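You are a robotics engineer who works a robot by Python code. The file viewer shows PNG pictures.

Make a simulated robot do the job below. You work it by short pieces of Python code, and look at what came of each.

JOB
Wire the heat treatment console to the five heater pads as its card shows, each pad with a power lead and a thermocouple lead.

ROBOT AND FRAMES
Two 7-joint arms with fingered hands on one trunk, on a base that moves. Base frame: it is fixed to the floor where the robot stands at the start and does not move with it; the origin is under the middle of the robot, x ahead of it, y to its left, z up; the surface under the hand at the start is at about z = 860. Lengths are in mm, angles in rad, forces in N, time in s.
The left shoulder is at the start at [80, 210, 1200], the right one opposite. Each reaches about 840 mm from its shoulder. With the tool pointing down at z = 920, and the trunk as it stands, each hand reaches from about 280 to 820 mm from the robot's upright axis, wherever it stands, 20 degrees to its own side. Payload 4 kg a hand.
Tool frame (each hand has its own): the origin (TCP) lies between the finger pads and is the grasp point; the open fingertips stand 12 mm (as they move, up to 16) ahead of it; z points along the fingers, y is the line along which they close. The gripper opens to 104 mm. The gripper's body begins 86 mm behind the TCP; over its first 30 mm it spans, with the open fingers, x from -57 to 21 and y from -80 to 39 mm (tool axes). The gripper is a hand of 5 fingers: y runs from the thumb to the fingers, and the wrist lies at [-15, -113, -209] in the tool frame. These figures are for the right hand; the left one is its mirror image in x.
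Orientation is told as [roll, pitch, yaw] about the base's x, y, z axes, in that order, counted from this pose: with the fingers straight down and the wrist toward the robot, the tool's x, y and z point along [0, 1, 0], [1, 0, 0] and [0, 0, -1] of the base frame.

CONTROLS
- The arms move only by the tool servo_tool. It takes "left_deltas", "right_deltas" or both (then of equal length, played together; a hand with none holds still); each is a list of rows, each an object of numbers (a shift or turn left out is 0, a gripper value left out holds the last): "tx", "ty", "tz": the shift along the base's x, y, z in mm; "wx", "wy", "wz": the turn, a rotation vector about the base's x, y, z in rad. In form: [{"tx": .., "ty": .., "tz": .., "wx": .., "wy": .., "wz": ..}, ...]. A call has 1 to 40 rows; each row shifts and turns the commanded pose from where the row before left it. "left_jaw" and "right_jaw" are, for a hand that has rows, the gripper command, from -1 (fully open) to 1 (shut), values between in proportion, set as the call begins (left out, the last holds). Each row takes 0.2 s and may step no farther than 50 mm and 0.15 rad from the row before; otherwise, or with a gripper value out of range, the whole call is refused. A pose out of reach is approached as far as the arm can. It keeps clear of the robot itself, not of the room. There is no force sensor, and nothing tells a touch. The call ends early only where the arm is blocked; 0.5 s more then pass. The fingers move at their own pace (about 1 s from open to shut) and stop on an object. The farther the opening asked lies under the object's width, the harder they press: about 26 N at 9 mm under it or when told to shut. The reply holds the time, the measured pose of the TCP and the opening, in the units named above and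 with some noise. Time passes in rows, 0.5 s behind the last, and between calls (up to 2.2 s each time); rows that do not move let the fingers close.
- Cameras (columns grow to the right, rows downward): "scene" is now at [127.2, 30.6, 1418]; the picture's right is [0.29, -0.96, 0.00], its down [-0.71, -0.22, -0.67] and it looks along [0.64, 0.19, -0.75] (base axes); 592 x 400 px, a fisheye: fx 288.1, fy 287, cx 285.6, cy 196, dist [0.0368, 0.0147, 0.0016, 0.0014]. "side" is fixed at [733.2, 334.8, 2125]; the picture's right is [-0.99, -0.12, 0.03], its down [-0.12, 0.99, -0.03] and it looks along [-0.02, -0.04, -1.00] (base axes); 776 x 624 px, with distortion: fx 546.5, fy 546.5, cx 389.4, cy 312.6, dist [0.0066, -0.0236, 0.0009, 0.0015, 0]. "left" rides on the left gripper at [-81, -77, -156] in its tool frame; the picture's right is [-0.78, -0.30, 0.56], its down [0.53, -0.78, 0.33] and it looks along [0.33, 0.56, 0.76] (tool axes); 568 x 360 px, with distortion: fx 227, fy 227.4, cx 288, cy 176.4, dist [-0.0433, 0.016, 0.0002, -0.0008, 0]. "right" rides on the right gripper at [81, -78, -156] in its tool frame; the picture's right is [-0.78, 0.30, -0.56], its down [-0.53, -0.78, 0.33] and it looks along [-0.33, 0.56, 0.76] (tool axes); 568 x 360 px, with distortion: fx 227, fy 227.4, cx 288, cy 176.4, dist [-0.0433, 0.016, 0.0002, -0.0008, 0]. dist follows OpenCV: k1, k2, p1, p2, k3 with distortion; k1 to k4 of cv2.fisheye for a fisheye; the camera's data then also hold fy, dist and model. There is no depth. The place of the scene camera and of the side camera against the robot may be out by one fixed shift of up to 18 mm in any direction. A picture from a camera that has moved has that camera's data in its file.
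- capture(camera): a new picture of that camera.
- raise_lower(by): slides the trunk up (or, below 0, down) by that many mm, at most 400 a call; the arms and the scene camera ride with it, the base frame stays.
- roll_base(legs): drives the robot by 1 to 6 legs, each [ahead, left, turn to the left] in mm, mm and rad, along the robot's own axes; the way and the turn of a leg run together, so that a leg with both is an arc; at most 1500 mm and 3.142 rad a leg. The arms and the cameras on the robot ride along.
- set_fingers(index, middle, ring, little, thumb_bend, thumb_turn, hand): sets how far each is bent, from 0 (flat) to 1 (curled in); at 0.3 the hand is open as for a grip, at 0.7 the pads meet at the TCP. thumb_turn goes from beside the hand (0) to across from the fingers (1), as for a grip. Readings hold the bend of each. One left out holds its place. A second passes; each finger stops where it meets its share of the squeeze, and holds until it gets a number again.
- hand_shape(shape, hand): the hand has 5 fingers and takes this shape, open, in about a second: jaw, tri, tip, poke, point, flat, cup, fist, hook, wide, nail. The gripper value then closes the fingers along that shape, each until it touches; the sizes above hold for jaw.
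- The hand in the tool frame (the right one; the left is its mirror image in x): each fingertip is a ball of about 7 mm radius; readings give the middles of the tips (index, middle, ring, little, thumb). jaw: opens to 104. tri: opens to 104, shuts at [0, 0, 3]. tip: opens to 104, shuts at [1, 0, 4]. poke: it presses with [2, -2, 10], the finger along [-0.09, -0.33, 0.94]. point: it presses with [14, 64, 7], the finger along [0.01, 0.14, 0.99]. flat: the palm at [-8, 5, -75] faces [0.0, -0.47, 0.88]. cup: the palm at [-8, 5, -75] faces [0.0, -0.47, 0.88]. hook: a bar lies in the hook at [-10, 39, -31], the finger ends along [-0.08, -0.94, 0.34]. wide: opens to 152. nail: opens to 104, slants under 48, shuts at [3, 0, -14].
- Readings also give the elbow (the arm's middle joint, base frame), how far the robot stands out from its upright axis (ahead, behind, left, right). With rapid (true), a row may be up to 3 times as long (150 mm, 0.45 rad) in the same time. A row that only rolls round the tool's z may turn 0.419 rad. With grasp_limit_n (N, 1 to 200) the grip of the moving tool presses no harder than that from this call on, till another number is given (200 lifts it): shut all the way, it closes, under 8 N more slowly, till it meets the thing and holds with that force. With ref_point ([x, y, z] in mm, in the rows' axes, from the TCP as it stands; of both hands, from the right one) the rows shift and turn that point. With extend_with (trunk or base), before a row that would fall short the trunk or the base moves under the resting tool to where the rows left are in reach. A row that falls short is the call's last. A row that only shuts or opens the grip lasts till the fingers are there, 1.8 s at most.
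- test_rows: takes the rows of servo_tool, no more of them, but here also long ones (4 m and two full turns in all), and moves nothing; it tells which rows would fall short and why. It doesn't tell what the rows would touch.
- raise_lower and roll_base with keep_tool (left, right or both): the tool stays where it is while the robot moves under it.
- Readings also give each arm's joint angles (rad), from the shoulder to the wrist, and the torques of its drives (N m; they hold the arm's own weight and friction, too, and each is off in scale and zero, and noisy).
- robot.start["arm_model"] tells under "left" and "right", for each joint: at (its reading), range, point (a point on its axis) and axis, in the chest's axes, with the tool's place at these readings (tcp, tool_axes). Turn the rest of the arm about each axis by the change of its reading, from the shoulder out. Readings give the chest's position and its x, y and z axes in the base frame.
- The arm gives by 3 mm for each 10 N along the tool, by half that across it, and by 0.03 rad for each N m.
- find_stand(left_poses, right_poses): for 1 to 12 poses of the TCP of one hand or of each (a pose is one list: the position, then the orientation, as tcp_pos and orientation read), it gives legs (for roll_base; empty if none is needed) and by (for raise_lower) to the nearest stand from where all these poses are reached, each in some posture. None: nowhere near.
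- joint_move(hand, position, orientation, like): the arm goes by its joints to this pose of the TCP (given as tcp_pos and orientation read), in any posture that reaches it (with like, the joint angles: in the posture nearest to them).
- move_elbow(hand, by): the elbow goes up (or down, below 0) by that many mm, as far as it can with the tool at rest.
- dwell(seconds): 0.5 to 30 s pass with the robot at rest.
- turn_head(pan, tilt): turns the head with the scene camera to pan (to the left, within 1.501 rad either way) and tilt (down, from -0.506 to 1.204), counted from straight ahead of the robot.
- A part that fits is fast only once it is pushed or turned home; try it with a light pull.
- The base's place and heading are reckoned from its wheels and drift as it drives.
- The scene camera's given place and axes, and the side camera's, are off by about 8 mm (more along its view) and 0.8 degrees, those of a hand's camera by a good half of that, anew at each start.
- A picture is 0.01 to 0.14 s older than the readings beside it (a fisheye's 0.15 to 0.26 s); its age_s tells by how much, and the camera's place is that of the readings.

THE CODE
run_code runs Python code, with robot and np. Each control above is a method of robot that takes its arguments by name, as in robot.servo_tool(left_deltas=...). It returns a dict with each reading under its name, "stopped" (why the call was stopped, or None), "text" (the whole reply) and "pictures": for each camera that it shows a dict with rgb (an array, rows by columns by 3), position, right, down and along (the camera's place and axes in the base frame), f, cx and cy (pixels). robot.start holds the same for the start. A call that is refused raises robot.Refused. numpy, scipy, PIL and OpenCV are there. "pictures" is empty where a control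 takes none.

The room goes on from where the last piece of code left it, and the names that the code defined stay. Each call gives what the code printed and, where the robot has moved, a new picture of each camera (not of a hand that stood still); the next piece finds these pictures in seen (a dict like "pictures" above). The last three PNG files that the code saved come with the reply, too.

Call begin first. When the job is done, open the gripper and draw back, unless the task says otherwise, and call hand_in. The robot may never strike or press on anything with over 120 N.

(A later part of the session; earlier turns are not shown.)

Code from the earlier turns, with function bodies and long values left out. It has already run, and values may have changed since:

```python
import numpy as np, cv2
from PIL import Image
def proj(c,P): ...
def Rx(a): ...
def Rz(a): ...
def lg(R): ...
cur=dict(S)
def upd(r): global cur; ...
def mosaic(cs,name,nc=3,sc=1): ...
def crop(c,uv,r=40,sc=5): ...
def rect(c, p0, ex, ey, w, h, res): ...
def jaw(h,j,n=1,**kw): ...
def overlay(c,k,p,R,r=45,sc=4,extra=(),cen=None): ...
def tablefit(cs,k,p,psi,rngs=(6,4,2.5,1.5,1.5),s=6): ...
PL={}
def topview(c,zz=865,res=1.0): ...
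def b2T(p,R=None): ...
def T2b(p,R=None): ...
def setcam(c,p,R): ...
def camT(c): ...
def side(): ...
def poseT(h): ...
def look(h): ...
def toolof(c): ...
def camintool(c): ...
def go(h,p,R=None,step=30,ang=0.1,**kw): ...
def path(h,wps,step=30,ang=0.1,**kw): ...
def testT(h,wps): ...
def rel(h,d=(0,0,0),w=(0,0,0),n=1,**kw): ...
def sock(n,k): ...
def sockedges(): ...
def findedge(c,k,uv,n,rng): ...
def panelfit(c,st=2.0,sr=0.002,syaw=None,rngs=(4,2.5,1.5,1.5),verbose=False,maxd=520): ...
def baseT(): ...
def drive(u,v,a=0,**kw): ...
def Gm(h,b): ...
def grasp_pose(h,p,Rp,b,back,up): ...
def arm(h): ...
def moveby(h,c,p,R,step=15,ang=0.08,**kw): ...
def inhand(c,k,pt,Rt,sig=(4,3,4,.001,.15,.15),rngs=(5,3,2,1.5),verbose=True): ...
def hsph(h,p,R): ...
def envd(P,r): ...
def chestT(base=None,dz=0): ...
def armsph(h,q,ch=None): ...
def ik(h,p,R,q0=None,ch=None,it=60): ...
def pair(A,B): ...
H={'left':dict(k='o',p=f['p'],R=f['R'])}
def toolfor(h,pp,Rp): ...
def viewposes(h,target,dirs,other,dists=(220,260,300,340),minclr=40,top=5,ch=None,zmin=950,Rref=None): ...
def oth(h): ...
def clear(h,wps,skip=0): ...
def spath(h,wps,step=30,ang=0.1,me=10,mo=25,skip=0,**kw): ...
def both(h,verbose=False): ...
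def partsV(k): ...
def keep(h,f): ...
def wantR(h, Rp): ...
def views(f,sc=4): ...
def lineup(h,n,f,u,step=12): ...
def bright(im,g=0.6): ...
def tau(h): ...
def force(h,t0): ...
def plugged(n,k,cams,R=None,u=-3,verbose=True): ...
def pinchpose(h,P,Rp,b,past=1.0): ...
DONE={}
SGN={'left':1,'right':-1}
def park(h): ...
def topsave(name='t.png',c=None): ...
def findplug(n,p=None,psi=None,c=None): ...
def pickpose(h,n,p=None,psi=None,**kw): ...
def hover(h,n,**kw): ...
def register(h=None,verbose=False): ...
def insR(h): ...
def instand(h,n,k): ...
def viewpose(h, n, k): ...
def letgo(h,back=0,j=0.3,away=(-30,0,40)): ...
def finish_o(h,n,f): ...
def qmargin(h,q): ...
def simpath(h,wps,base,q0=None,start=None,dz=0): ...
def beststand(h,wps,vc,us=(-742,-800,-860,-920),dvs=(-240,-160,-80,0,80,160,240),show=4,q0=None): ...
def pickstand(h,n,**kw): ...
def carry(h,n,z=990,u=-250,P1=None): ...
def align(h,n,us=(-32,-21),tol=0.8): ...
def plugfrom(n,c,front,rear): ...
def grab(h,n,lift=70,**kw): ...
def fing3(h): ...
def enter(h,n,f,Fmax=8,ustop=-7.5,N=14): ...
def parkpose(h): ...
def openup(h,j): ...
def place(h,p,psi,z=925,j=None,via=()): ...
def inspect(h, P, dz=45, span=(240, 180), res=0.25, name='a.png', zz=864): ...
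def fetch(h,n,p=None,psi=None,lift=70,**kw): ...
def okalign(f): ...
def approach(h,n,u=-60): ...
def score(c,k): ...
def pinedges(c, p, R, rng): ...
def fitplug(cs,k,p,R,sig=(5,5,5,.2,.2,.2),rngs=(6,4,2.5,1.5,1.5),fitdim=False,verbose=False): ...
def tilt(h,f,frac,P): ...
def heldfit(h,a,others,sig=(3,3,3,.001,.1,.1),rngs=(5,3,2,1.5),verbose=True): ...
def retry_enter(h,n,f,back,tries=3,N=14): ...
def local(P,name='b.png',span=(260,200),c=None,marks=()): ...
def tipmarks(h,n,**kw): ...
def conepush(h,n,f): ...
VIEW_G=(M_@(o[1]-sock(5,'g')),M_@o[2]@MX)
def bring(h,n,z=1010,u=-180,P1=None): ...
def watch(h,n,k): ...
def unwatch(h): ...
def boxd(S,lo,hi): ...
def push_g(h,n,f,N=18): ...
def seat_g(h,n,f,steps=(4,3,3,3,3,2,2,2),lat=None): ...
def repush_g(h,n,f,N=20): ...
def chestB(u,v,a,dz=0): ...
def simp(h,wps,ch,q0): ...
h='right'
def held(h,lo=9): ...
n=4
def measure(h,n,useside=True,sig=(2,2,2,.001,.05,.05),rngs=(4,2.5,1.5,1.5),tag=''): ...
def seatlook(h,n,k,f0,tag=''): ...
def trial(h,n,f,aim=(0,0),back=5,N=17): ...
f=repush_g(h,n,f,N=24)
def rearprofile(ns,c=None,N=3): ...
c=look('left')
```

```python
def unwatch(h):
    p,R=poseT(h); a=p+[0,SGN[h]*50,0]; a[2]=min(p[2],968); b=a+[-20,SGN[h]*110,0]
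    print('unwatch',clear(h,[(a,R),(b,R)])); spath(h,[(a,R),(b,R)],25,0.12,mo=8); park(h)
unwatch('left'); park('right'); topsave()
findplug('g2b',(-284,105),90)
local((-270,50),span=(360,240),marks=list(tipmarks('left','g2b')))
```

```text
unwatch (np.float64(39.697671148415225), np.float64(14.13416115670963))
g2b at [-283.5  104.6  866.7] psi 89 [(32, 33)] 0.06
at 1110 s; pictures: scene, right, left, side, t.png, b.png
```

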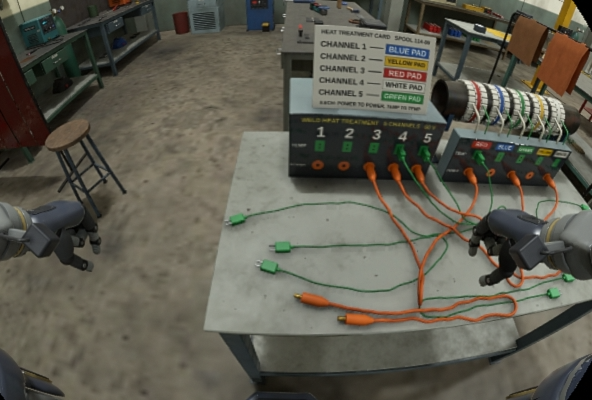

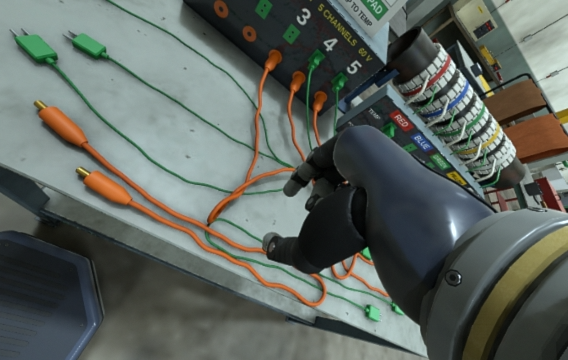

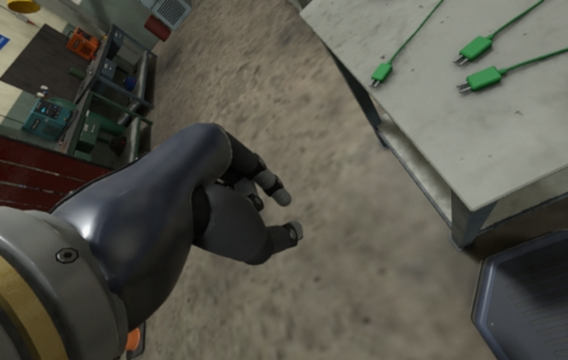

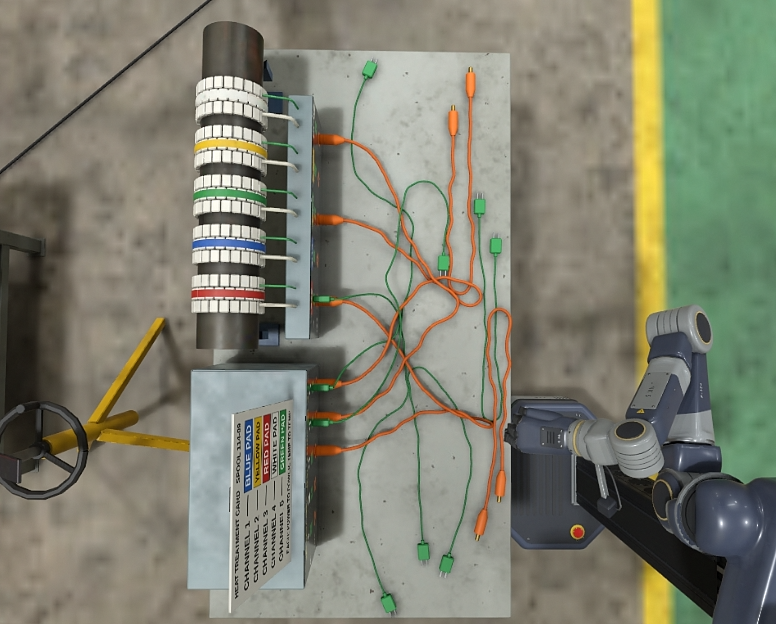

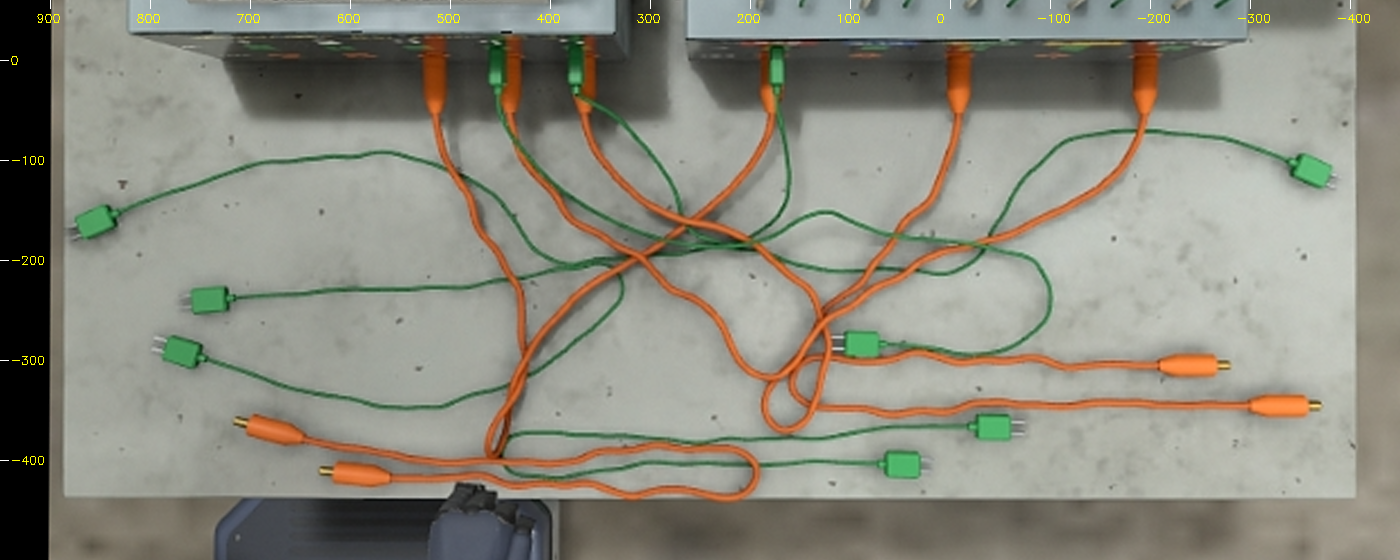

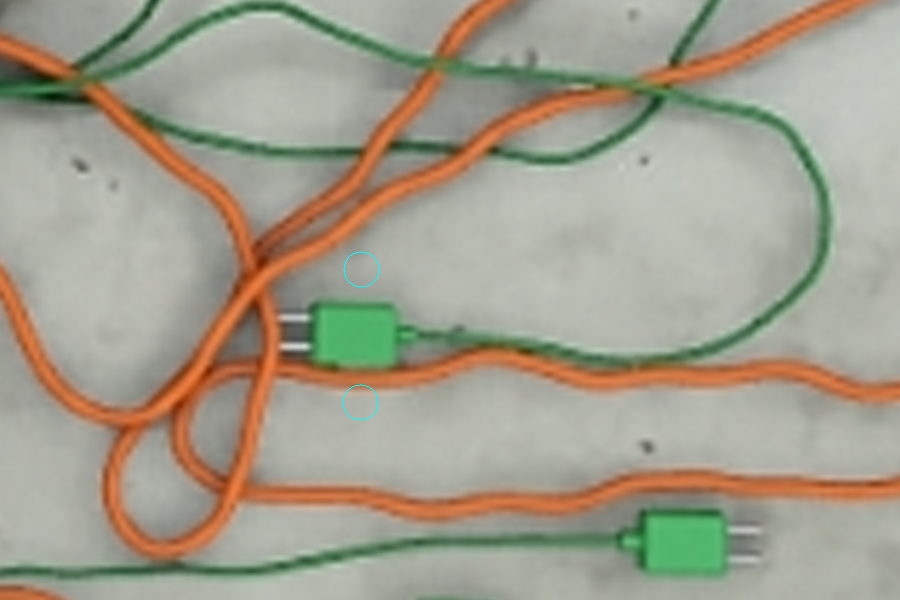

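```python
h='left'; nm='g2b'
st=pickstand(h,nm); drive(st[0],st[1]-40); register(h)
hover(h,nm); jaw(h,0.85,2,grasp_limit_n=10); fing3(h)
p,psi=PL[nm]['T']; c=look(h); g=tablefit([c],'g',p,psi,(7,5,3,2,1.5),6); print(g['p'],np.degrees(g['psi']),g['n'],g['med'])
gp,gR=pickpose(h,nm,g['p'],g['psi'],back=19)
T=np.array(cur[h+'_fingertips'])[[0,4]]; mid=T.mean(0); tgt=g['p']+Rz(g['psi'])@[-17,0,6.7+7]-gR@mid
moveby(h,c,tgt+[0,0,8],gR,10); c=look(h); moveby(h,c,tgt+[0,0,2],gR,3); t0=tau(h)
for i in range(5):
    rel(h,[0,0,-1.5]); F=force(h,t0); print(F.round(1),(toolof(look(h))[0]-tgt).round(1))
    if F[2]<-2.2: break
```

```text
stand -860 -262 margin 0.51 [ 0.79  1.24 -1.86  1.47  0.25 -1.35  0.76]
  stand -920 -262 margin 0.63 [ 0.64  1.25 -1.78  1.2   0.31 -1.23  0.68]
base (array([-864.267, -317.231]), np.float64(-0.01723419146829397))
registered left [2.5 5.7] 5.1 236
left q [0.976, 1.271, -1.744, 1.546, 0.274, -1.307, 0.571] elbow [-632.  140. 1119.] wrist [-404.  -50. 1074.] tcp [-286.2   86.3  915. ]
   tip 9.4 [-0.7, 10.9, 4.0]  [-0.2, -12.2, 2.6]
[-282.546  107.276  866.7  ] 89.34668691044384 [(71, 74)] 0.10870840174778394
[ 1.   0.8 -1.5] [-0.4 -0.2  1.3]
[ 0.2 -0.1 -1.1] [-0.3 -0.6 -0.1]
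[ 0.8  0.5 -3.2] [-0.5 -0.3 -0.4]
at 1124 s; pictures: scene, right, left, side
```

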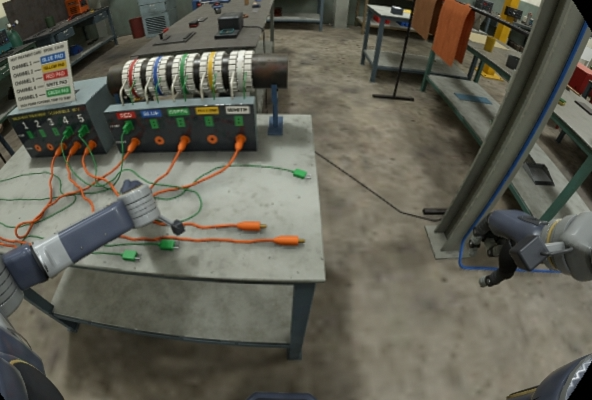

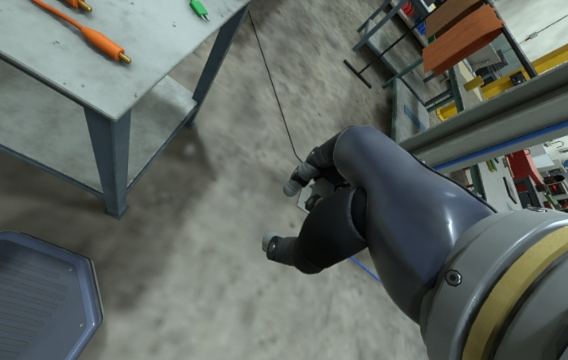

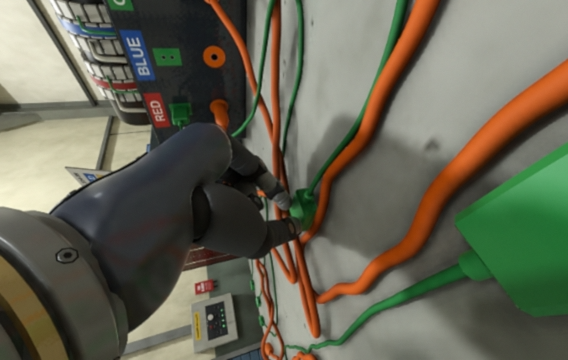

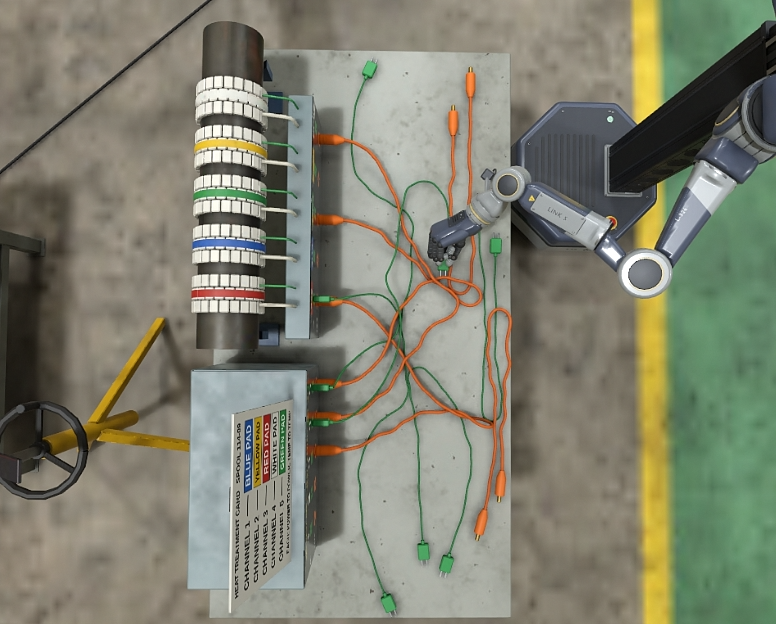

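```python
rel(h,[0,0,-0.7]); rel(h,[4,-20,0],n=4); print(force(h,t0).round(1)); rel(h,[24,-45,0],n=8); print(force(h,t0).round(1))
rel(h,[0,0,40],n=4); jaw(h,0.22,2,grasp_limit_n=200)
c=look(h); g=tablefit([c],'g',np.array([-256,44,866.7]),np.radians(88),(10,7,5,3,2,1.5),10); print(g['p'],np.degrees(g['psi']),g['n'],g['med'])
mosaic([bright(overlay(c,'g',g['p'],g['R'],70,4))],'a.png',1)
```

```text
[-0.6 -1.4 -4.3]
[ 0.5 -0.5 -2.7]
[-252.087   39.935  866.697] 68.6484814900603 [(68, 73)] 0.15319698049642794
at 1135 s; pictures: scene, left, side, a.png
```

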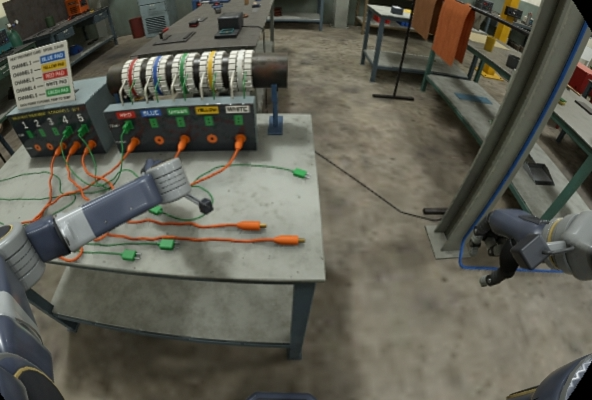

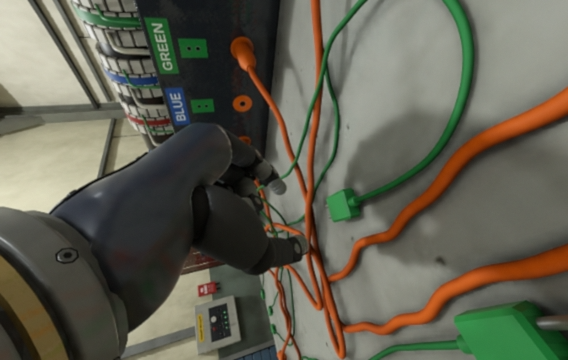

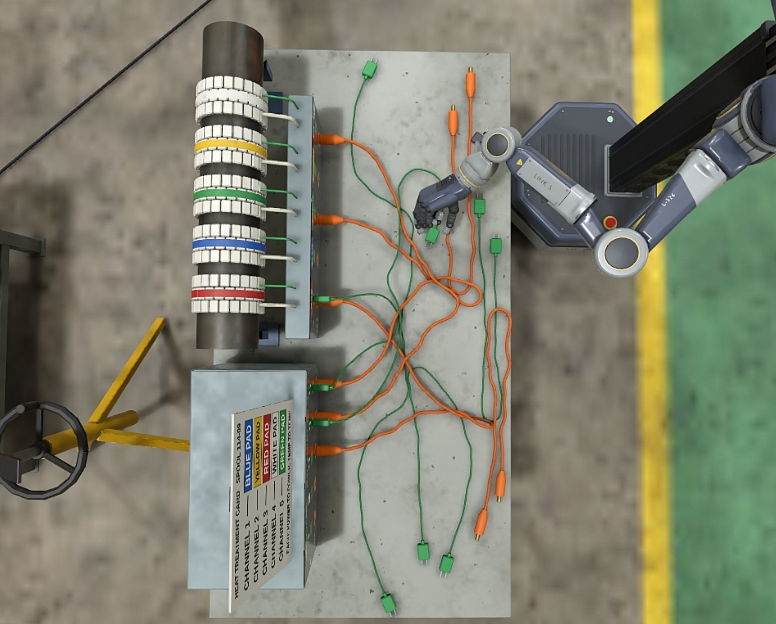

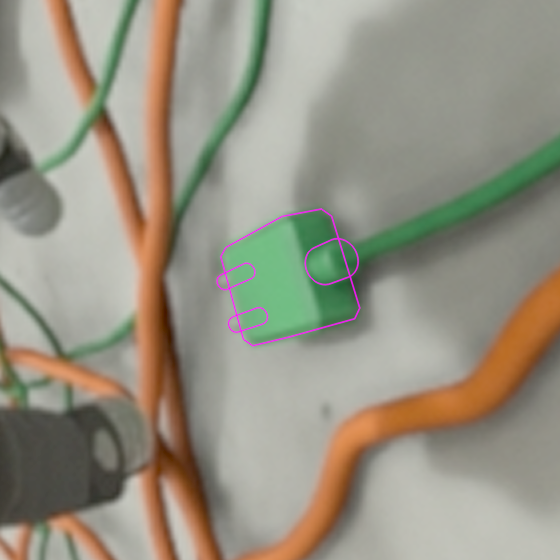

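```python
PL[nm]['T']=(g['p'],g['psi'])
jaw(h,0.3,2); gp,gR=pickpose(h,nm); spath(h,[(gp+[0,0,45],gR)],20,0.08); fing3(h)
grab(h,nm,lift=70,N=15)
def handfit(h,show=True):
    c=look(h); T=np.array(cur[h+'_fingertips'])[[0,4]]; ctr=H[h]['p']+H[h]['R'][:,0]*-19; p=H[h]['p']+[0,T[:,1].mean()-ctr[1],0]
    g=inhand(c,'g',p,H[h]['R'],sig=(4,2,4,.1,.12,.1))[0]; print(g['p'].round(1),g['R'][:,0].round(2),'tips in plug',[(g['R'].T@(t-g['p'])).round(1) for t in T])
    if g['n'][0][0]>35 and g['med']<0.3: H[h]['p'],H[h]['R']=g['p'],g['R']
    if show: mosaic([bright(overlay(camintool(c),'g',g['p'],g['R'],45,6))],'b.png',1)
handfit(h)
```

```text
tip 33.9 [0.5, 25.6, 4.1]  [-0.2, -26.6, 3.1]
  own view [-252.5   38.7  866.7] 66.7 [(72, 75)] 0.19
  own view [-252.3   39.6  866.7] 67.4 [(71, 76)] 0.23
  tcp off [-0.6 -1.1  1.6] in hand [12.9 -0.5 19.2]
   tip 18.2 [0.0, 14.5, 3.8]  [-0.2, -19.5, 2.7]
   tip 15.2 [1.2, 15.5, 4.9]  [-0.1, -19.5, 3.1]
fit [(48, 76)] med 0.10 sd [1.654 0.999 0.577 0.022 0.012 0.029] shift [ 0.633 -0.772 -0.587  0.045 -0.015 -0.022]
[13.1 -1.5 20. ] [ 0.72 -0.01  0.7 ] tips in plug [array([-19.2, -16.7,   3.1]), array([-21.1,  18.3,   2.1])]
at 1143 s; pictures: scene, left, side, a.png, b.png
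```

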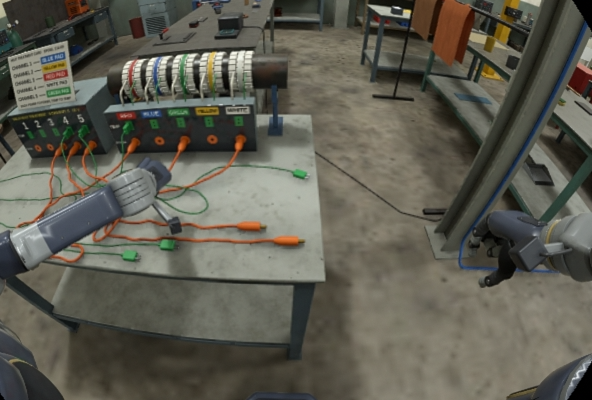

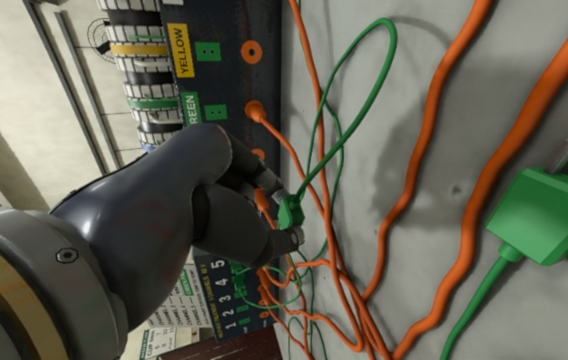

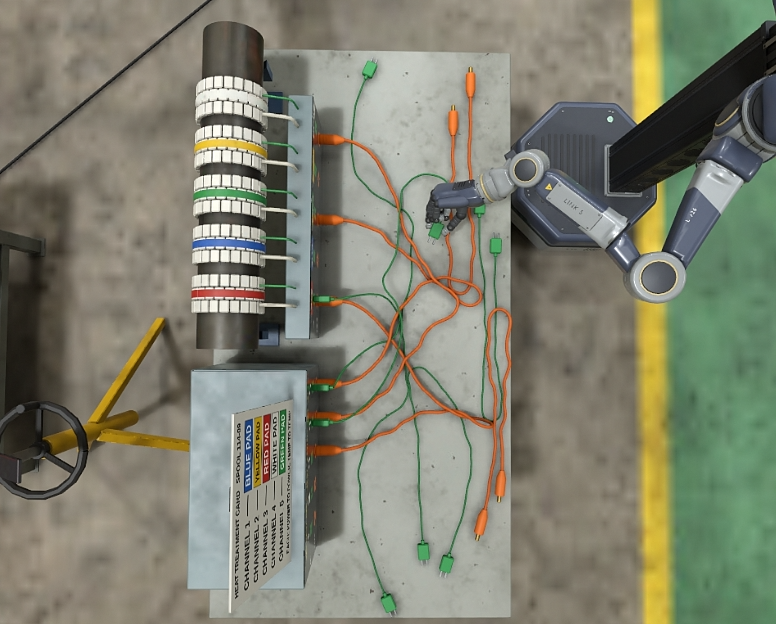

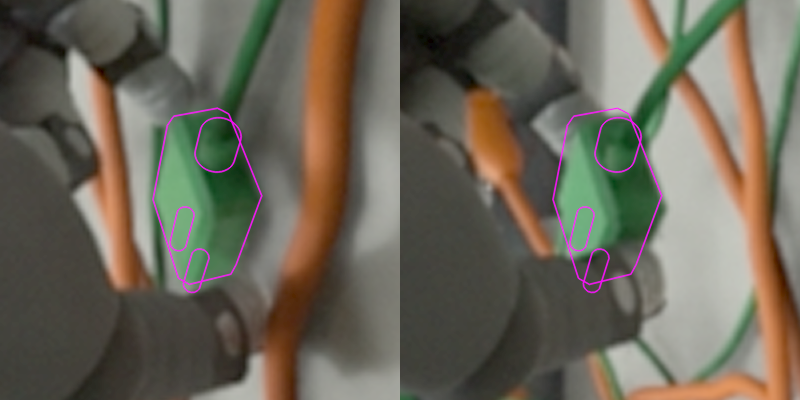

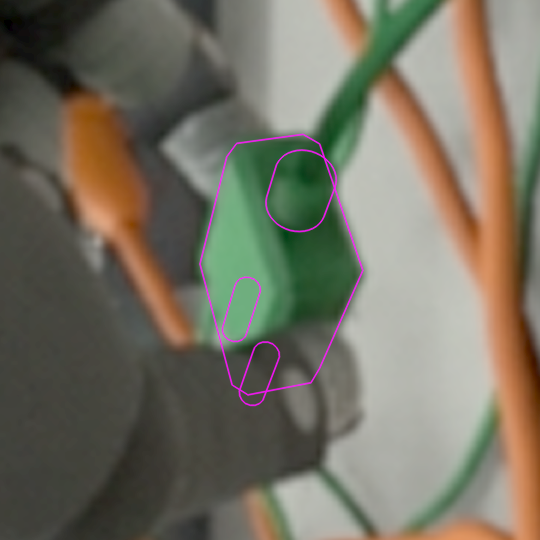

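```python
n='white'; p0,Ra=poseT(h)
P1,R1=toolfor(h,np.array([-230,-60,1070.]),Rz(np.radians(15))@Rx(np.radians(20)))
spath(h,[(p0+[0,0,80],Ra),(P1,R1)],20,0.08); held(h); fing3(h); arm(h)
P2,R2=toolfor(h,np.array([-190,-220,1050.]),insR(h))
spath(h,[(P2,R2)],20,0.08); held(h); fing3(h); arm(h); handfit(h); topsave()
```

```text
tip 15.6 [1.2, 15.5, 4.9]  [-0.1, -19.5, 3.1]
left q [0.977, 1.688, -1.499, 1.602, 1.459, -0.915, -0.977] elbow [-626.  149. 1242.] wrist [-400.  -47. 1260.] tcp [-251.   -70.  1071.7]
   tip 18.6 [0.5, 14.9, 3.9]  [-0.1, -19.5, 3.1]
left q [-0.115, 1.744, -2.019, 0.99, 1.112, -1.574, -1.185] elbow [-485. -125. 1257.] wrist [-352. -383. 1175.] tcp [-213.3 -226.3 1050.1]
fit [(50, 79)] med 0.10 sd [1.461 0.869 0.525 0.025 0.014 0.025] shift [-4.331  1.707  1.671  0.016 -0.071 -0.023]
[12.  -3.6 14.8] [0.76 0.02 0.65] tips in plug [array([-15.5, -18.7,   2. ]), array([-17.1,  15.6,   0.3])]
at 1152 s; pictures: scene, left, side, b.png, t.png
```

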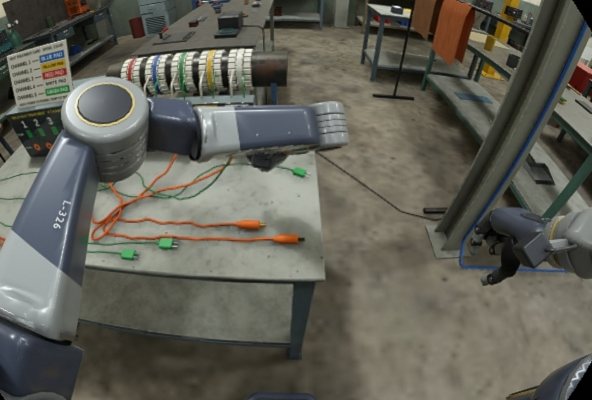

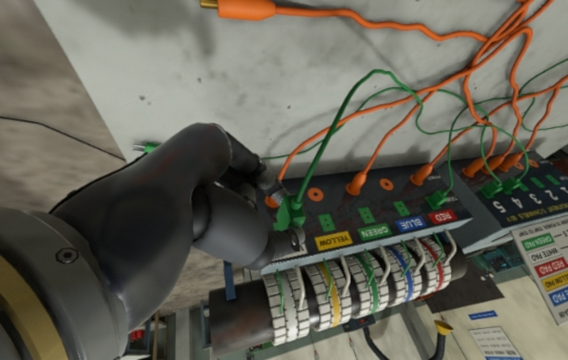

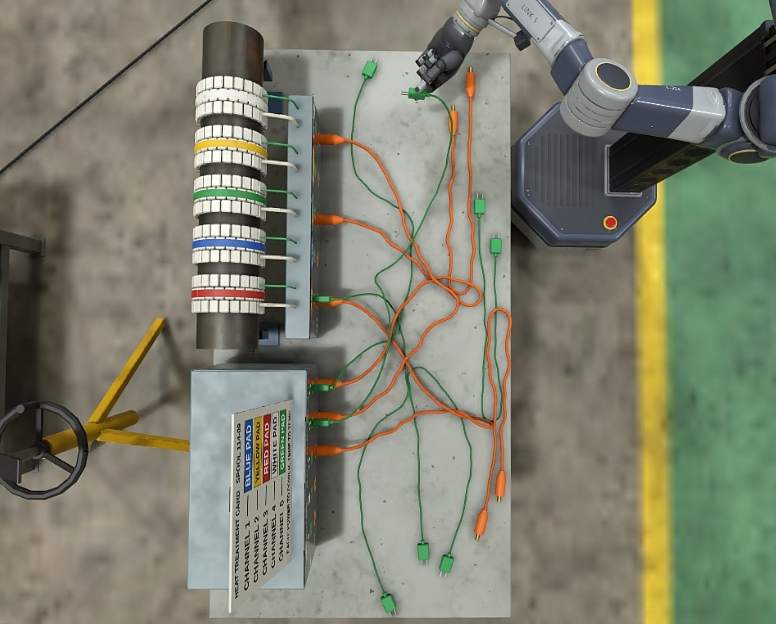

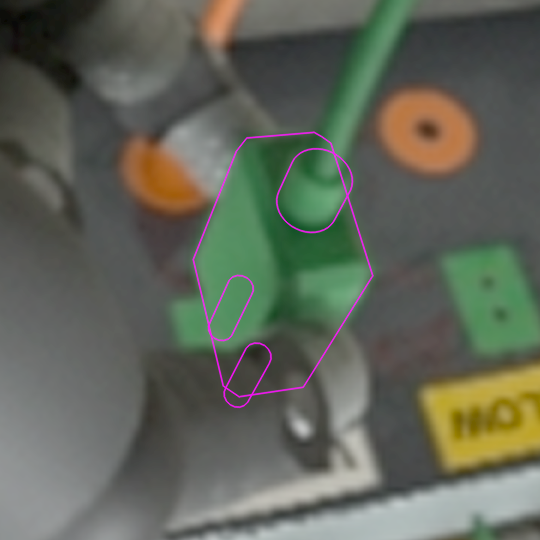

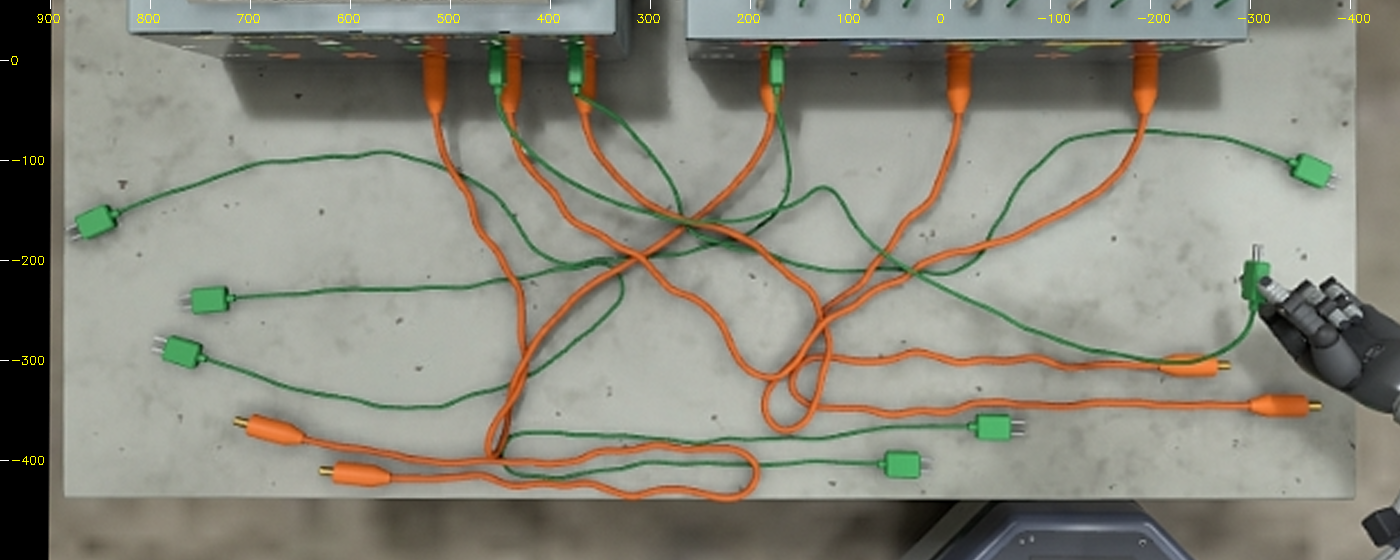

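```python
VIEW_G=(np.array([-170.,-185.,-4.]),VIEW_G[1])
drive(-745,-480,keep_tool=h); register(h); held(h); arm(h)
approach(h,n); watch(oth(h),n,'g'); f=align(h,n,us=(-30,-19.5),tol=0.6)
```

```text
base (array([-770.521, -450.828]), np.float64(-0.011128082900119435))
registered left [-0.3 -0.5] 4.3 256
left q [0.361, 1.902, -1.997, 1.691, 1.082, -1.581, -0.944] elbow [-429. -123. 1306.] wrist [-350. -385. 1173.] tcp [-213.3 -228.4 1050.6]
panelfit: nothing
registered left [ 1.7 -1.3] 4.6 277
left q [0.236, 1.632, -2.131, 1.031, 0.984, -1.271, -1.176] elbow [-401. -156. 1228.] wrist [-207. -347. 1093.] tcp [ -77.5 -182.8  969.6]
 face [-59.1   4.8  -2.4] tip [-44.1   5.2  -1.7] ang [-5.  -2.4  1.4] in hand [11.1 -2.6 16.8] [ 0.748 -0.027  0.663] tcp [ -78.4 -181.   969.7] [(55, 79), (55, 79), (29, 32)] 0.14 w 17.6
 face [-29.9  -1.4  -0.6] tip [-14.9  -1.5  -1. ] ang [ 2.7  1.3 -0.4] in hand [11.8 -2.2 16.5] [ 0.755 -0.004  0.656] tcp [ -49.7 -185.8  972.2] [(50, 78), (50, 78), (32, 34)] 0.15 w 17.1
 face [-19.4   0.9  -0.1] tip [-4.4  0.9 -0.2] ang [ 0.5  0.3 -0. ] in hand [12.  -1.9 16.7] [0.756 0.    0.655] tcp [ -39.4 -183.9  972.8] [(49, 78), (49, 78), (32, 34)] 0.14 w 17.1
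 face [-20.2  -0.4  -0.2] tip [-5.2 -0.5 -0.2] ang [ 1.3  0.2 -0.6] in hand [12.  -2.  16.4] [ 0.762 -0.002  0.648] tcp [ -40.1 -184.9  972.7] [(49, 78), (49, 78), (32, 34)] 0.14 w 17.1
at 1168 s; pictures: scene, right, left, side, a.png
```

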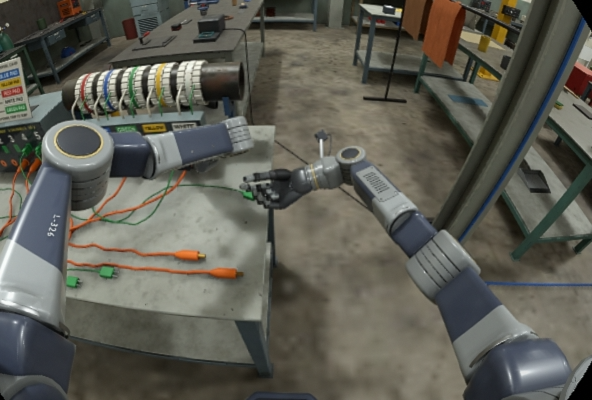

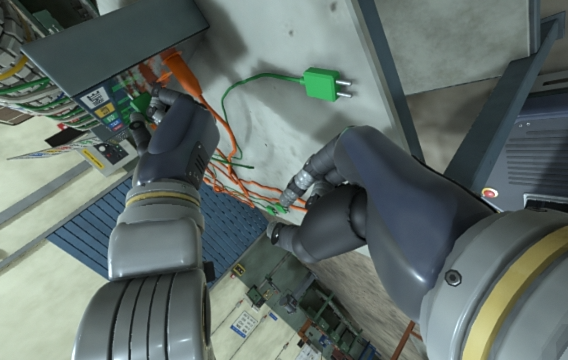

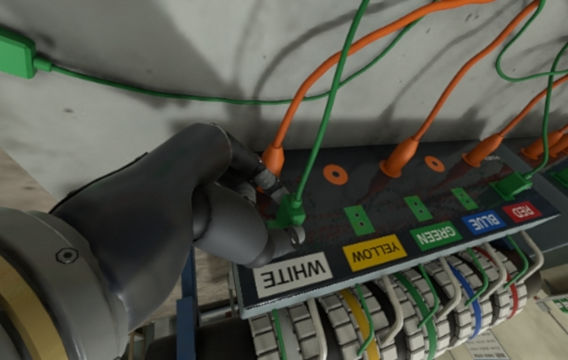

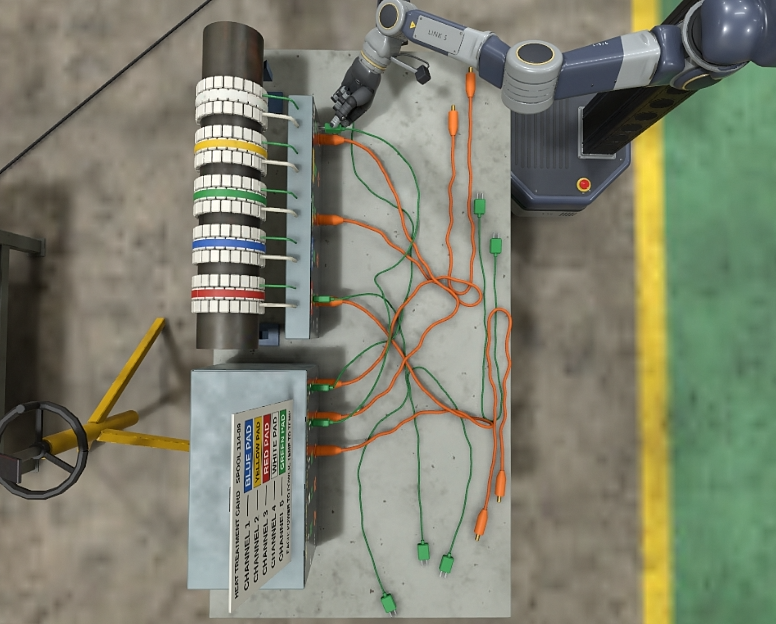

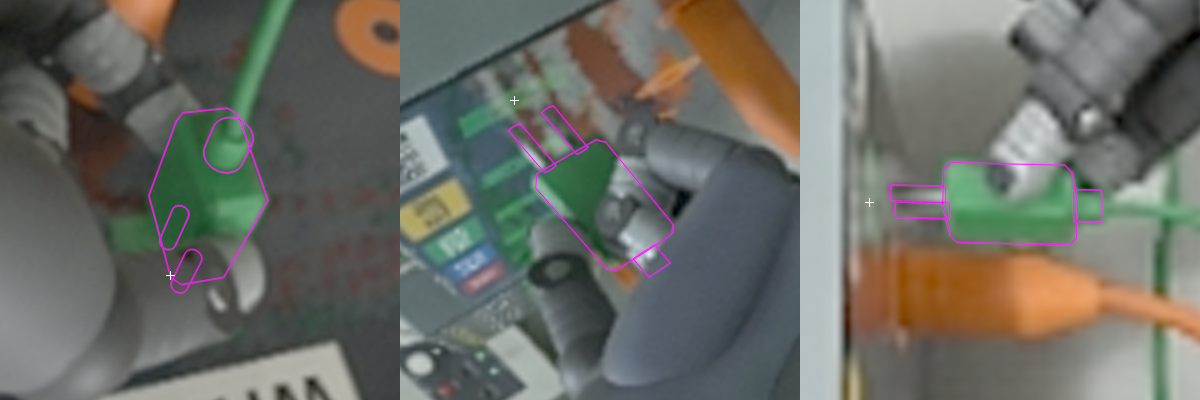

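```python
def drive(u,v,a=0,**kw):
    p,b=baseT(); d=Rz(-b)[:2,:2]@(np.array([u,v])-p)
    legs=[]
    if abs(a-b)>0.03:
        legs.append([0,0,float(a-b)]); d=Rz(-a)[:2,:2]@(np.array([u,v])-p)
    legs.append([float(d[0]),float(d[1]),0]); r=upd(robot.roll_base(legs=legs,**kw)); print('base',baseT()[0].round(),'%.2f'%baseT()[1],r['stopped'] or ''); return r
def xcheck(h,n,f):
    a,b,s_=f['cams']; print(b.get('pf'))
    for nm_,cs in (('own+side',[a,s_]),('own+watch',[a,b]),('watch+side',[b,s_]),('all',[a,b,s_])):
        g=fitplug(cs,'g',f['p'],f['R'],(2,2,2,.05,.05,.05),rngs=(3,2,1.5,1.2,1.2)); e=g['p']-sock(n,'g')
        print(nm_,e.round(1),(e+15*g['R'][:,0]).round(1),np.degrees(lg(g['R']@wantR(h,g['R']).T)).round(1),g['n'],'%.2f'%g['med'])
xcheck(h,n,f)
f=trial(h,n,f,aim=(0,-0.6),back=0)
if f['ok']: f=seat_g(h,n,f)
```

```text
{'shift': array([-0.567,  2.315, -0.346, -0.   , -0.   ,  0.   ]), 'used': ['yellowo', 'yellowg', 'whiteg'], 'med': np.float64(0.22890265463894421), 'n': 70}
own+side [-20.1  -0.4  -0.2] [-5.1 -0.6 -0.2] [ 1.3  0.  -0.7] [(48, 78), (32, 34)] 0.14
own+watch [-19.4  -0.5   0.2] [-4.4 -0.8  0.6] [ 1.5 -1.6 -1.3] [(48, 79), (28, 66)] 0.15
watch+side [-19.4  -0.3   0.6] [-4.4 -0.7  1.3] [-0.  -2.6 -1.6] [(29, 66), (31, 34)] 0.22
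all [-19.5  -0.4   0.2] [-4.5 -0.8  0.6] [ 1.2 -1.6 -1.2] [(48, 79), (29, 66), (31, 34)] 0.16
 face [-19.7  -0.1   0.1] tip [-4.7 -0.2 -0. ] ang [ 1.3  0.5 -0.2] in hand [11.9 -2.  16.5] [0.758 0.004 0.653] tcp [ -39.5 -184.8  973. ] [(49, 78), (49, 78), (31, 34)] 0.13 w 17.1
 face [-19.1  -1.5  -1.2] tip [-4.1 -1.7 -1.3] ang [ 1.1  0.1 -0.6] in hand [12.2 -1.9 16.6] [ 0.761 -0.002  0.648] tcp [ -39.2 -186.1  971.7] [(49, 78), (49, 78), (32, 34)] 0.12 w 17.1
 face [-19.9  -0.4  -0. ] tip [-4.9 -0.6 -0.1] ang [ 1.4  0.3 -0.6] in hand [12.1 -1.9 16.5] [0.762 0.001 0.648] tcp [ -39.8 -185.   973. ] [(49, 78), (49, 78), (32, 34)] 0.14 w 17.1
 face [-19.3   0.8  -1. ] tip [-4.3  0.7 -1. ] ang [ 1.   0.1 -0.3] in hand [12.1 -2.1 16.5] [ 0.759 -0.004  0.652] tcp [ -39.2 -183.8  971.7] [(48, 78), (48, 78), (32, 34)] 0.11 w 17.1
 face [-19.2  -0.6   0.1] tip [-4.2 -0.8 -0.3] ang [ 2.8  1.2 -0.8] in hand [13.  -1.9 16.4] [0.764 0.016 0.645] tcp [ -39.8 -184.5  973. ] [(48, 78), (48, 78), (32, 34)] 0.15 w 17.9
 face [-13.6   0.4  -0.2] tip [ 1.4  0.6 -0.8] ang [2.6 2.3 0.8] in hand [11.8 -1.9 16. ] [0.745 0.035 0.666] tcp [ -33.  -184.   972.7] [(48, 78), (48, 78), (32, 34)] 0.18 w 18.6
  F [1.2 0.5 0.8]
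 face [-11.9   0.3  -0.7] tip [ 3.   0.9 -1.6] ang [2.1 3.2 2.1] in hand [10.1 -1.4 15.3] [0.73  0.048 0.682] tcp [ -29.6 -184.7  972.8] [(45, 77), (45, 77), (31, 34)] 0.14 w 17.6
  F [2.6 0.  3. ]
 face [-9.2  0.3 -1.2] tip [ 5.7  1.1 -2.3] ang [1.7 4.2 3.3] in hand [11.  -1.7 14.6] [0.717 0.065 0.694] tcp [ -27.1 -183.6  972. ] [(45, 77), (45, 77), (30, 34)] 0.19 w 16.8
  F [ 6.  -0.4  2.8]
 face [-8.4  0.7 -1.7] axis [ 3.5 -4.3] tcp [ -25.5 -184.2  971.8] [(45, 77), (30, 34)] 0.16 w 16.9
  F [9.7 0.  1.6]
 face [-7.9  1.  -2.1] axis [ 3.4 -4.3] tcp [ -23.7 -184.5  971.3] [(45, 77), (30, 34)] 0.13 w 16.9
  F [11.4  0.9  0.9]
 face [-7.5  1.2 -2.2] axis [ 3.2 -4.2] tcp [ -22.1 -185.   971.3] [(46, 78), (27, 34)] 0.16 w 16.9
  F [14.3  2.3 -0.1]
 face [-7.   1.3 -2.5] axis [ 3.1 -3.9] tcp [ -19.4 -185.2  970.7] [(46, 79), (24, 34)] 0.11 w 17.2
  F [17.1  3.1 -3.7]
 face [-6.4  1.4 -2.5] axis [ 3.2 -3.6] tcp [ -16.2 -184.9  970. ] [(48, 80), (23, 34)] 0.17 w 17.3
  F [17.9  3.6 -2.5]
panelfit: nothing
 face [-6.2  1.3 -2.4] axis [ 2.7 -3.3] tcp [ -14.3 -184.6  969.9] [(49, 81), (21, 34)] 0.15 w 17.6
  F [17.9  3.  -2.5]
panelfit: nothing
 face [-6.   1.6 -2.4] axis [ 3.2 -3.1] tcp [ -12.1 -184.3  969.4] [(53, 82), (22, 34)] 0.17 w 17.6
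  F [17.9  2.9 -3.7]
panelfit: nothing
 face [-5.8  1.8 -2.9] axis [ 3.6 -4. ] tcp [ -10.9 -184.3  969.6] [(57, 81), (22, 34)] 0.18 w 17.6
  F [18.1  2.7 -3.9]
  pull -2.0
free face [-5.2  0.9 -1.5] axis [ 3.1 -0. ] tcp [ -49.7 -223.6  977.1] [(42, 67), (41, 68), (29, 33)] 0.23 w 35.2
{(3, 'o'): 'o4', ('red', 'o'): 'o4b', (4, 'o'): 'o2b', ('white', 'o'): 'o2a', (5, 'o'): 'o3a', ('green', 'o'): 'o3b', (5, 'g'): 'g1a', ('red', 'g'): 'g4a', (4, 'g'): 'g2a'}
at 1186 s; pictures: scene, left, side, a.png
```

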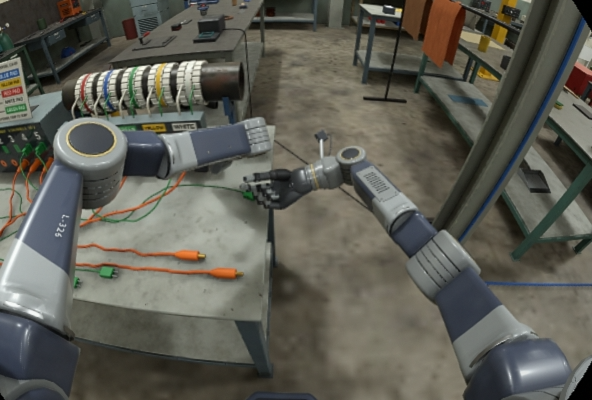

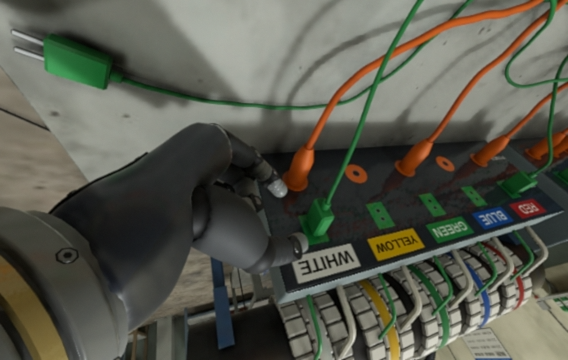

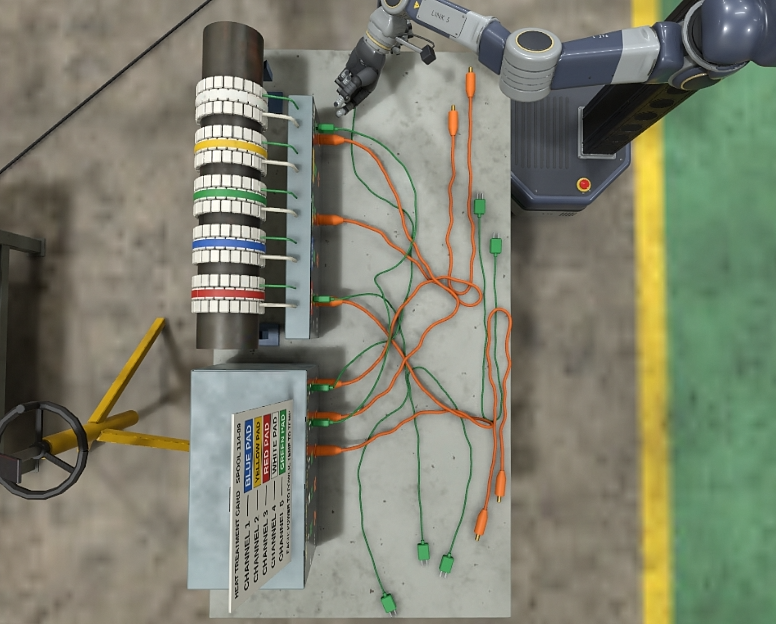

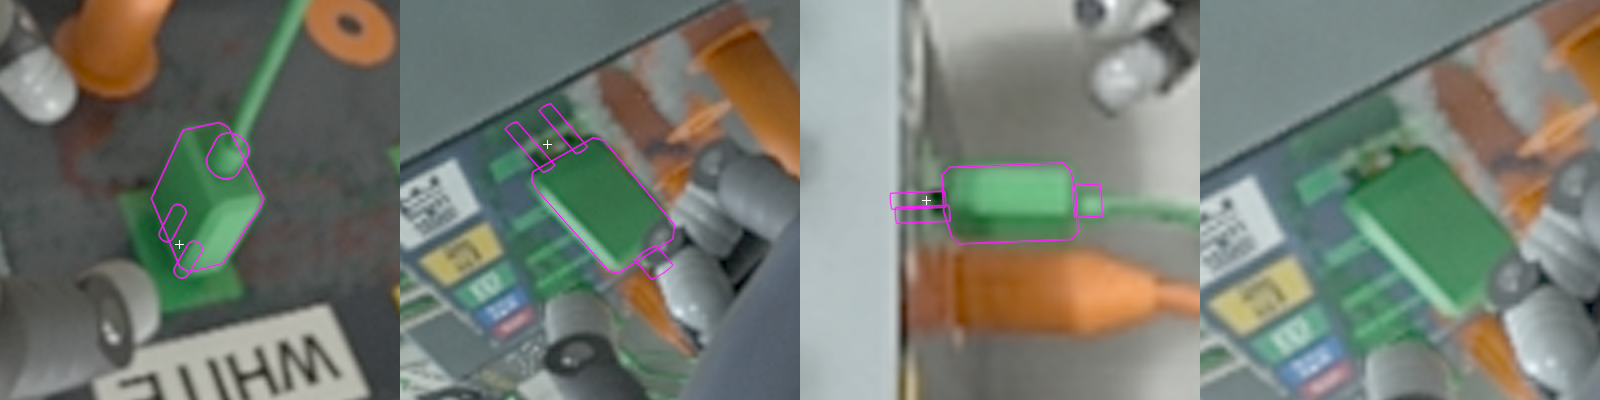

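```python
def seat_g(h,n,f,steps=(4,3,3,3,3,2,2,2),lat=None):
    t0=f['t0']; lat=np.zeros(3) if lat is None else lat
    for st in steps:
        rel(h,np.array([st,0,0])+lat,n=3); held(h,7); f=seatlook(h,n,'g',f); F=force(h,t0); print('  F',F.round(1))
        lat=np.clip(np.array([0,f['R'][1,0]*16-F[1]*0.05,(f['R'][2,0]+0.015)*12-F[2]*0.15]),-1.3,1.3)
        if F[0]>24 or (F[0]>18 and f['e'][0]>-2.8) or f['tcp'][0]>-19.5: break
    for i in range(5):
        rel(h,[-min(7,max(1.5,(F[0]+3)/2)),0,0],n=3); F=force(h,t0)
        if F[0]<-2.5 or (f['e'][0]<-4.0 and F[0]<3): break
    print('  pull %.1f'%F[0]); 
    if F[0]<0: rel(h,[2,0,0])
    openup(h,0.3); p,R=poseT(h); rel(h,-R[:,2]*48+[0,0,8],n=4)
    f=seatlook(h,n,'g',f,'free'); c=look(oth(h))
    mosaic([bright(i) for i in views(f)]+[bright(crop(c,proj(c,sock(n,'g')+[-10,0,0]),28,7),0.5)],'a.png',4) if False else mosaic([bright(i) for i in views(f)]+[bright(crop(c,proj(c,sock(n,'g')+[-8,0,0]),25,8),0.5)],'a.png',4)
    rearprofile([n,4,'red']); return f
f=repush_g(h,n,f,N=24)
```

```text
tip 17.5 [0.3, 17.0, 3.7]  [-0.7, -17.0, 3.1]
 face [-7.1  0.6 -1. ] axis [ 1.9 -1.7] tcp [ -30.6 -182.   972.7] [(40, 74), (25, 34)] 0.18 w 17.4
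  F [4.2 0.7 0.1]
 face [-7.5  0.5 -1.2] axis [ 2.  -2.7] tcp [ -29.7 -182.3  972.3] [(41, 75), (25, 34)] 0.16 w 17.7
  F [10.7  1.2 -0.6]
 face [-7.2  0.6 -1.7] axis [ 1.8 -3.3] tcp [ -28.9 -182.4  972.2] [(40, 75), (24, 34)] 0.15 w 18.1
  F [16.   2.2 -1.6]
 face [-7.1  0.5 -1.7] axis [ 1.5 -3.8] tcp [ -28.  -182.5  972. ] [(39, 75), (23, 34)] 0.17 w 18.7
  F [18.7  2.  -2.1]
 face [-6.7  0.6 -2.1] axis [ 1.7 -3.5] tcp [ -24.8 -182.8  971.6] [(40, 76), (25, 34)] 0.15 w 18.8
  F [21.2  2.  -4.2]
 face [-6.3  0.7 -2.1] axis [ 1.5 -3.4] tcp [ -22.6 -182.8  971.8] [(42, 77), (25, 34)] 0.22 w 18.9
  F [23.3  4.4 -4.9]
 face [-6.   0.7 -2.5] axis [ 1.5 -3.8] tcp [ -20.9 -182.8  971.9] [(44, 77), (24, 34)] 0.19 w 19.0
  F [22.4  3.5 -3.6]
panelfit: nothing
 face [-5.6  0.8 -2.6] axis [ 1.2 -3.8] tcp [ -19.1 -182.4  971.8] [(44, 78), (25, 34)] 0.17 w 19.0
  F [22.6  4.2 -4.5]
  pull -2.9
free face [-4.2  0.7 -1.2] axis [1.5 0.5] tcp [ -56.5 -212.6  980.2] [(44, 65), (45, 68), (31, 34)] 0.25 w 38.2
at 1202 s; pictures: scene, left, side, a.png, b.png
```

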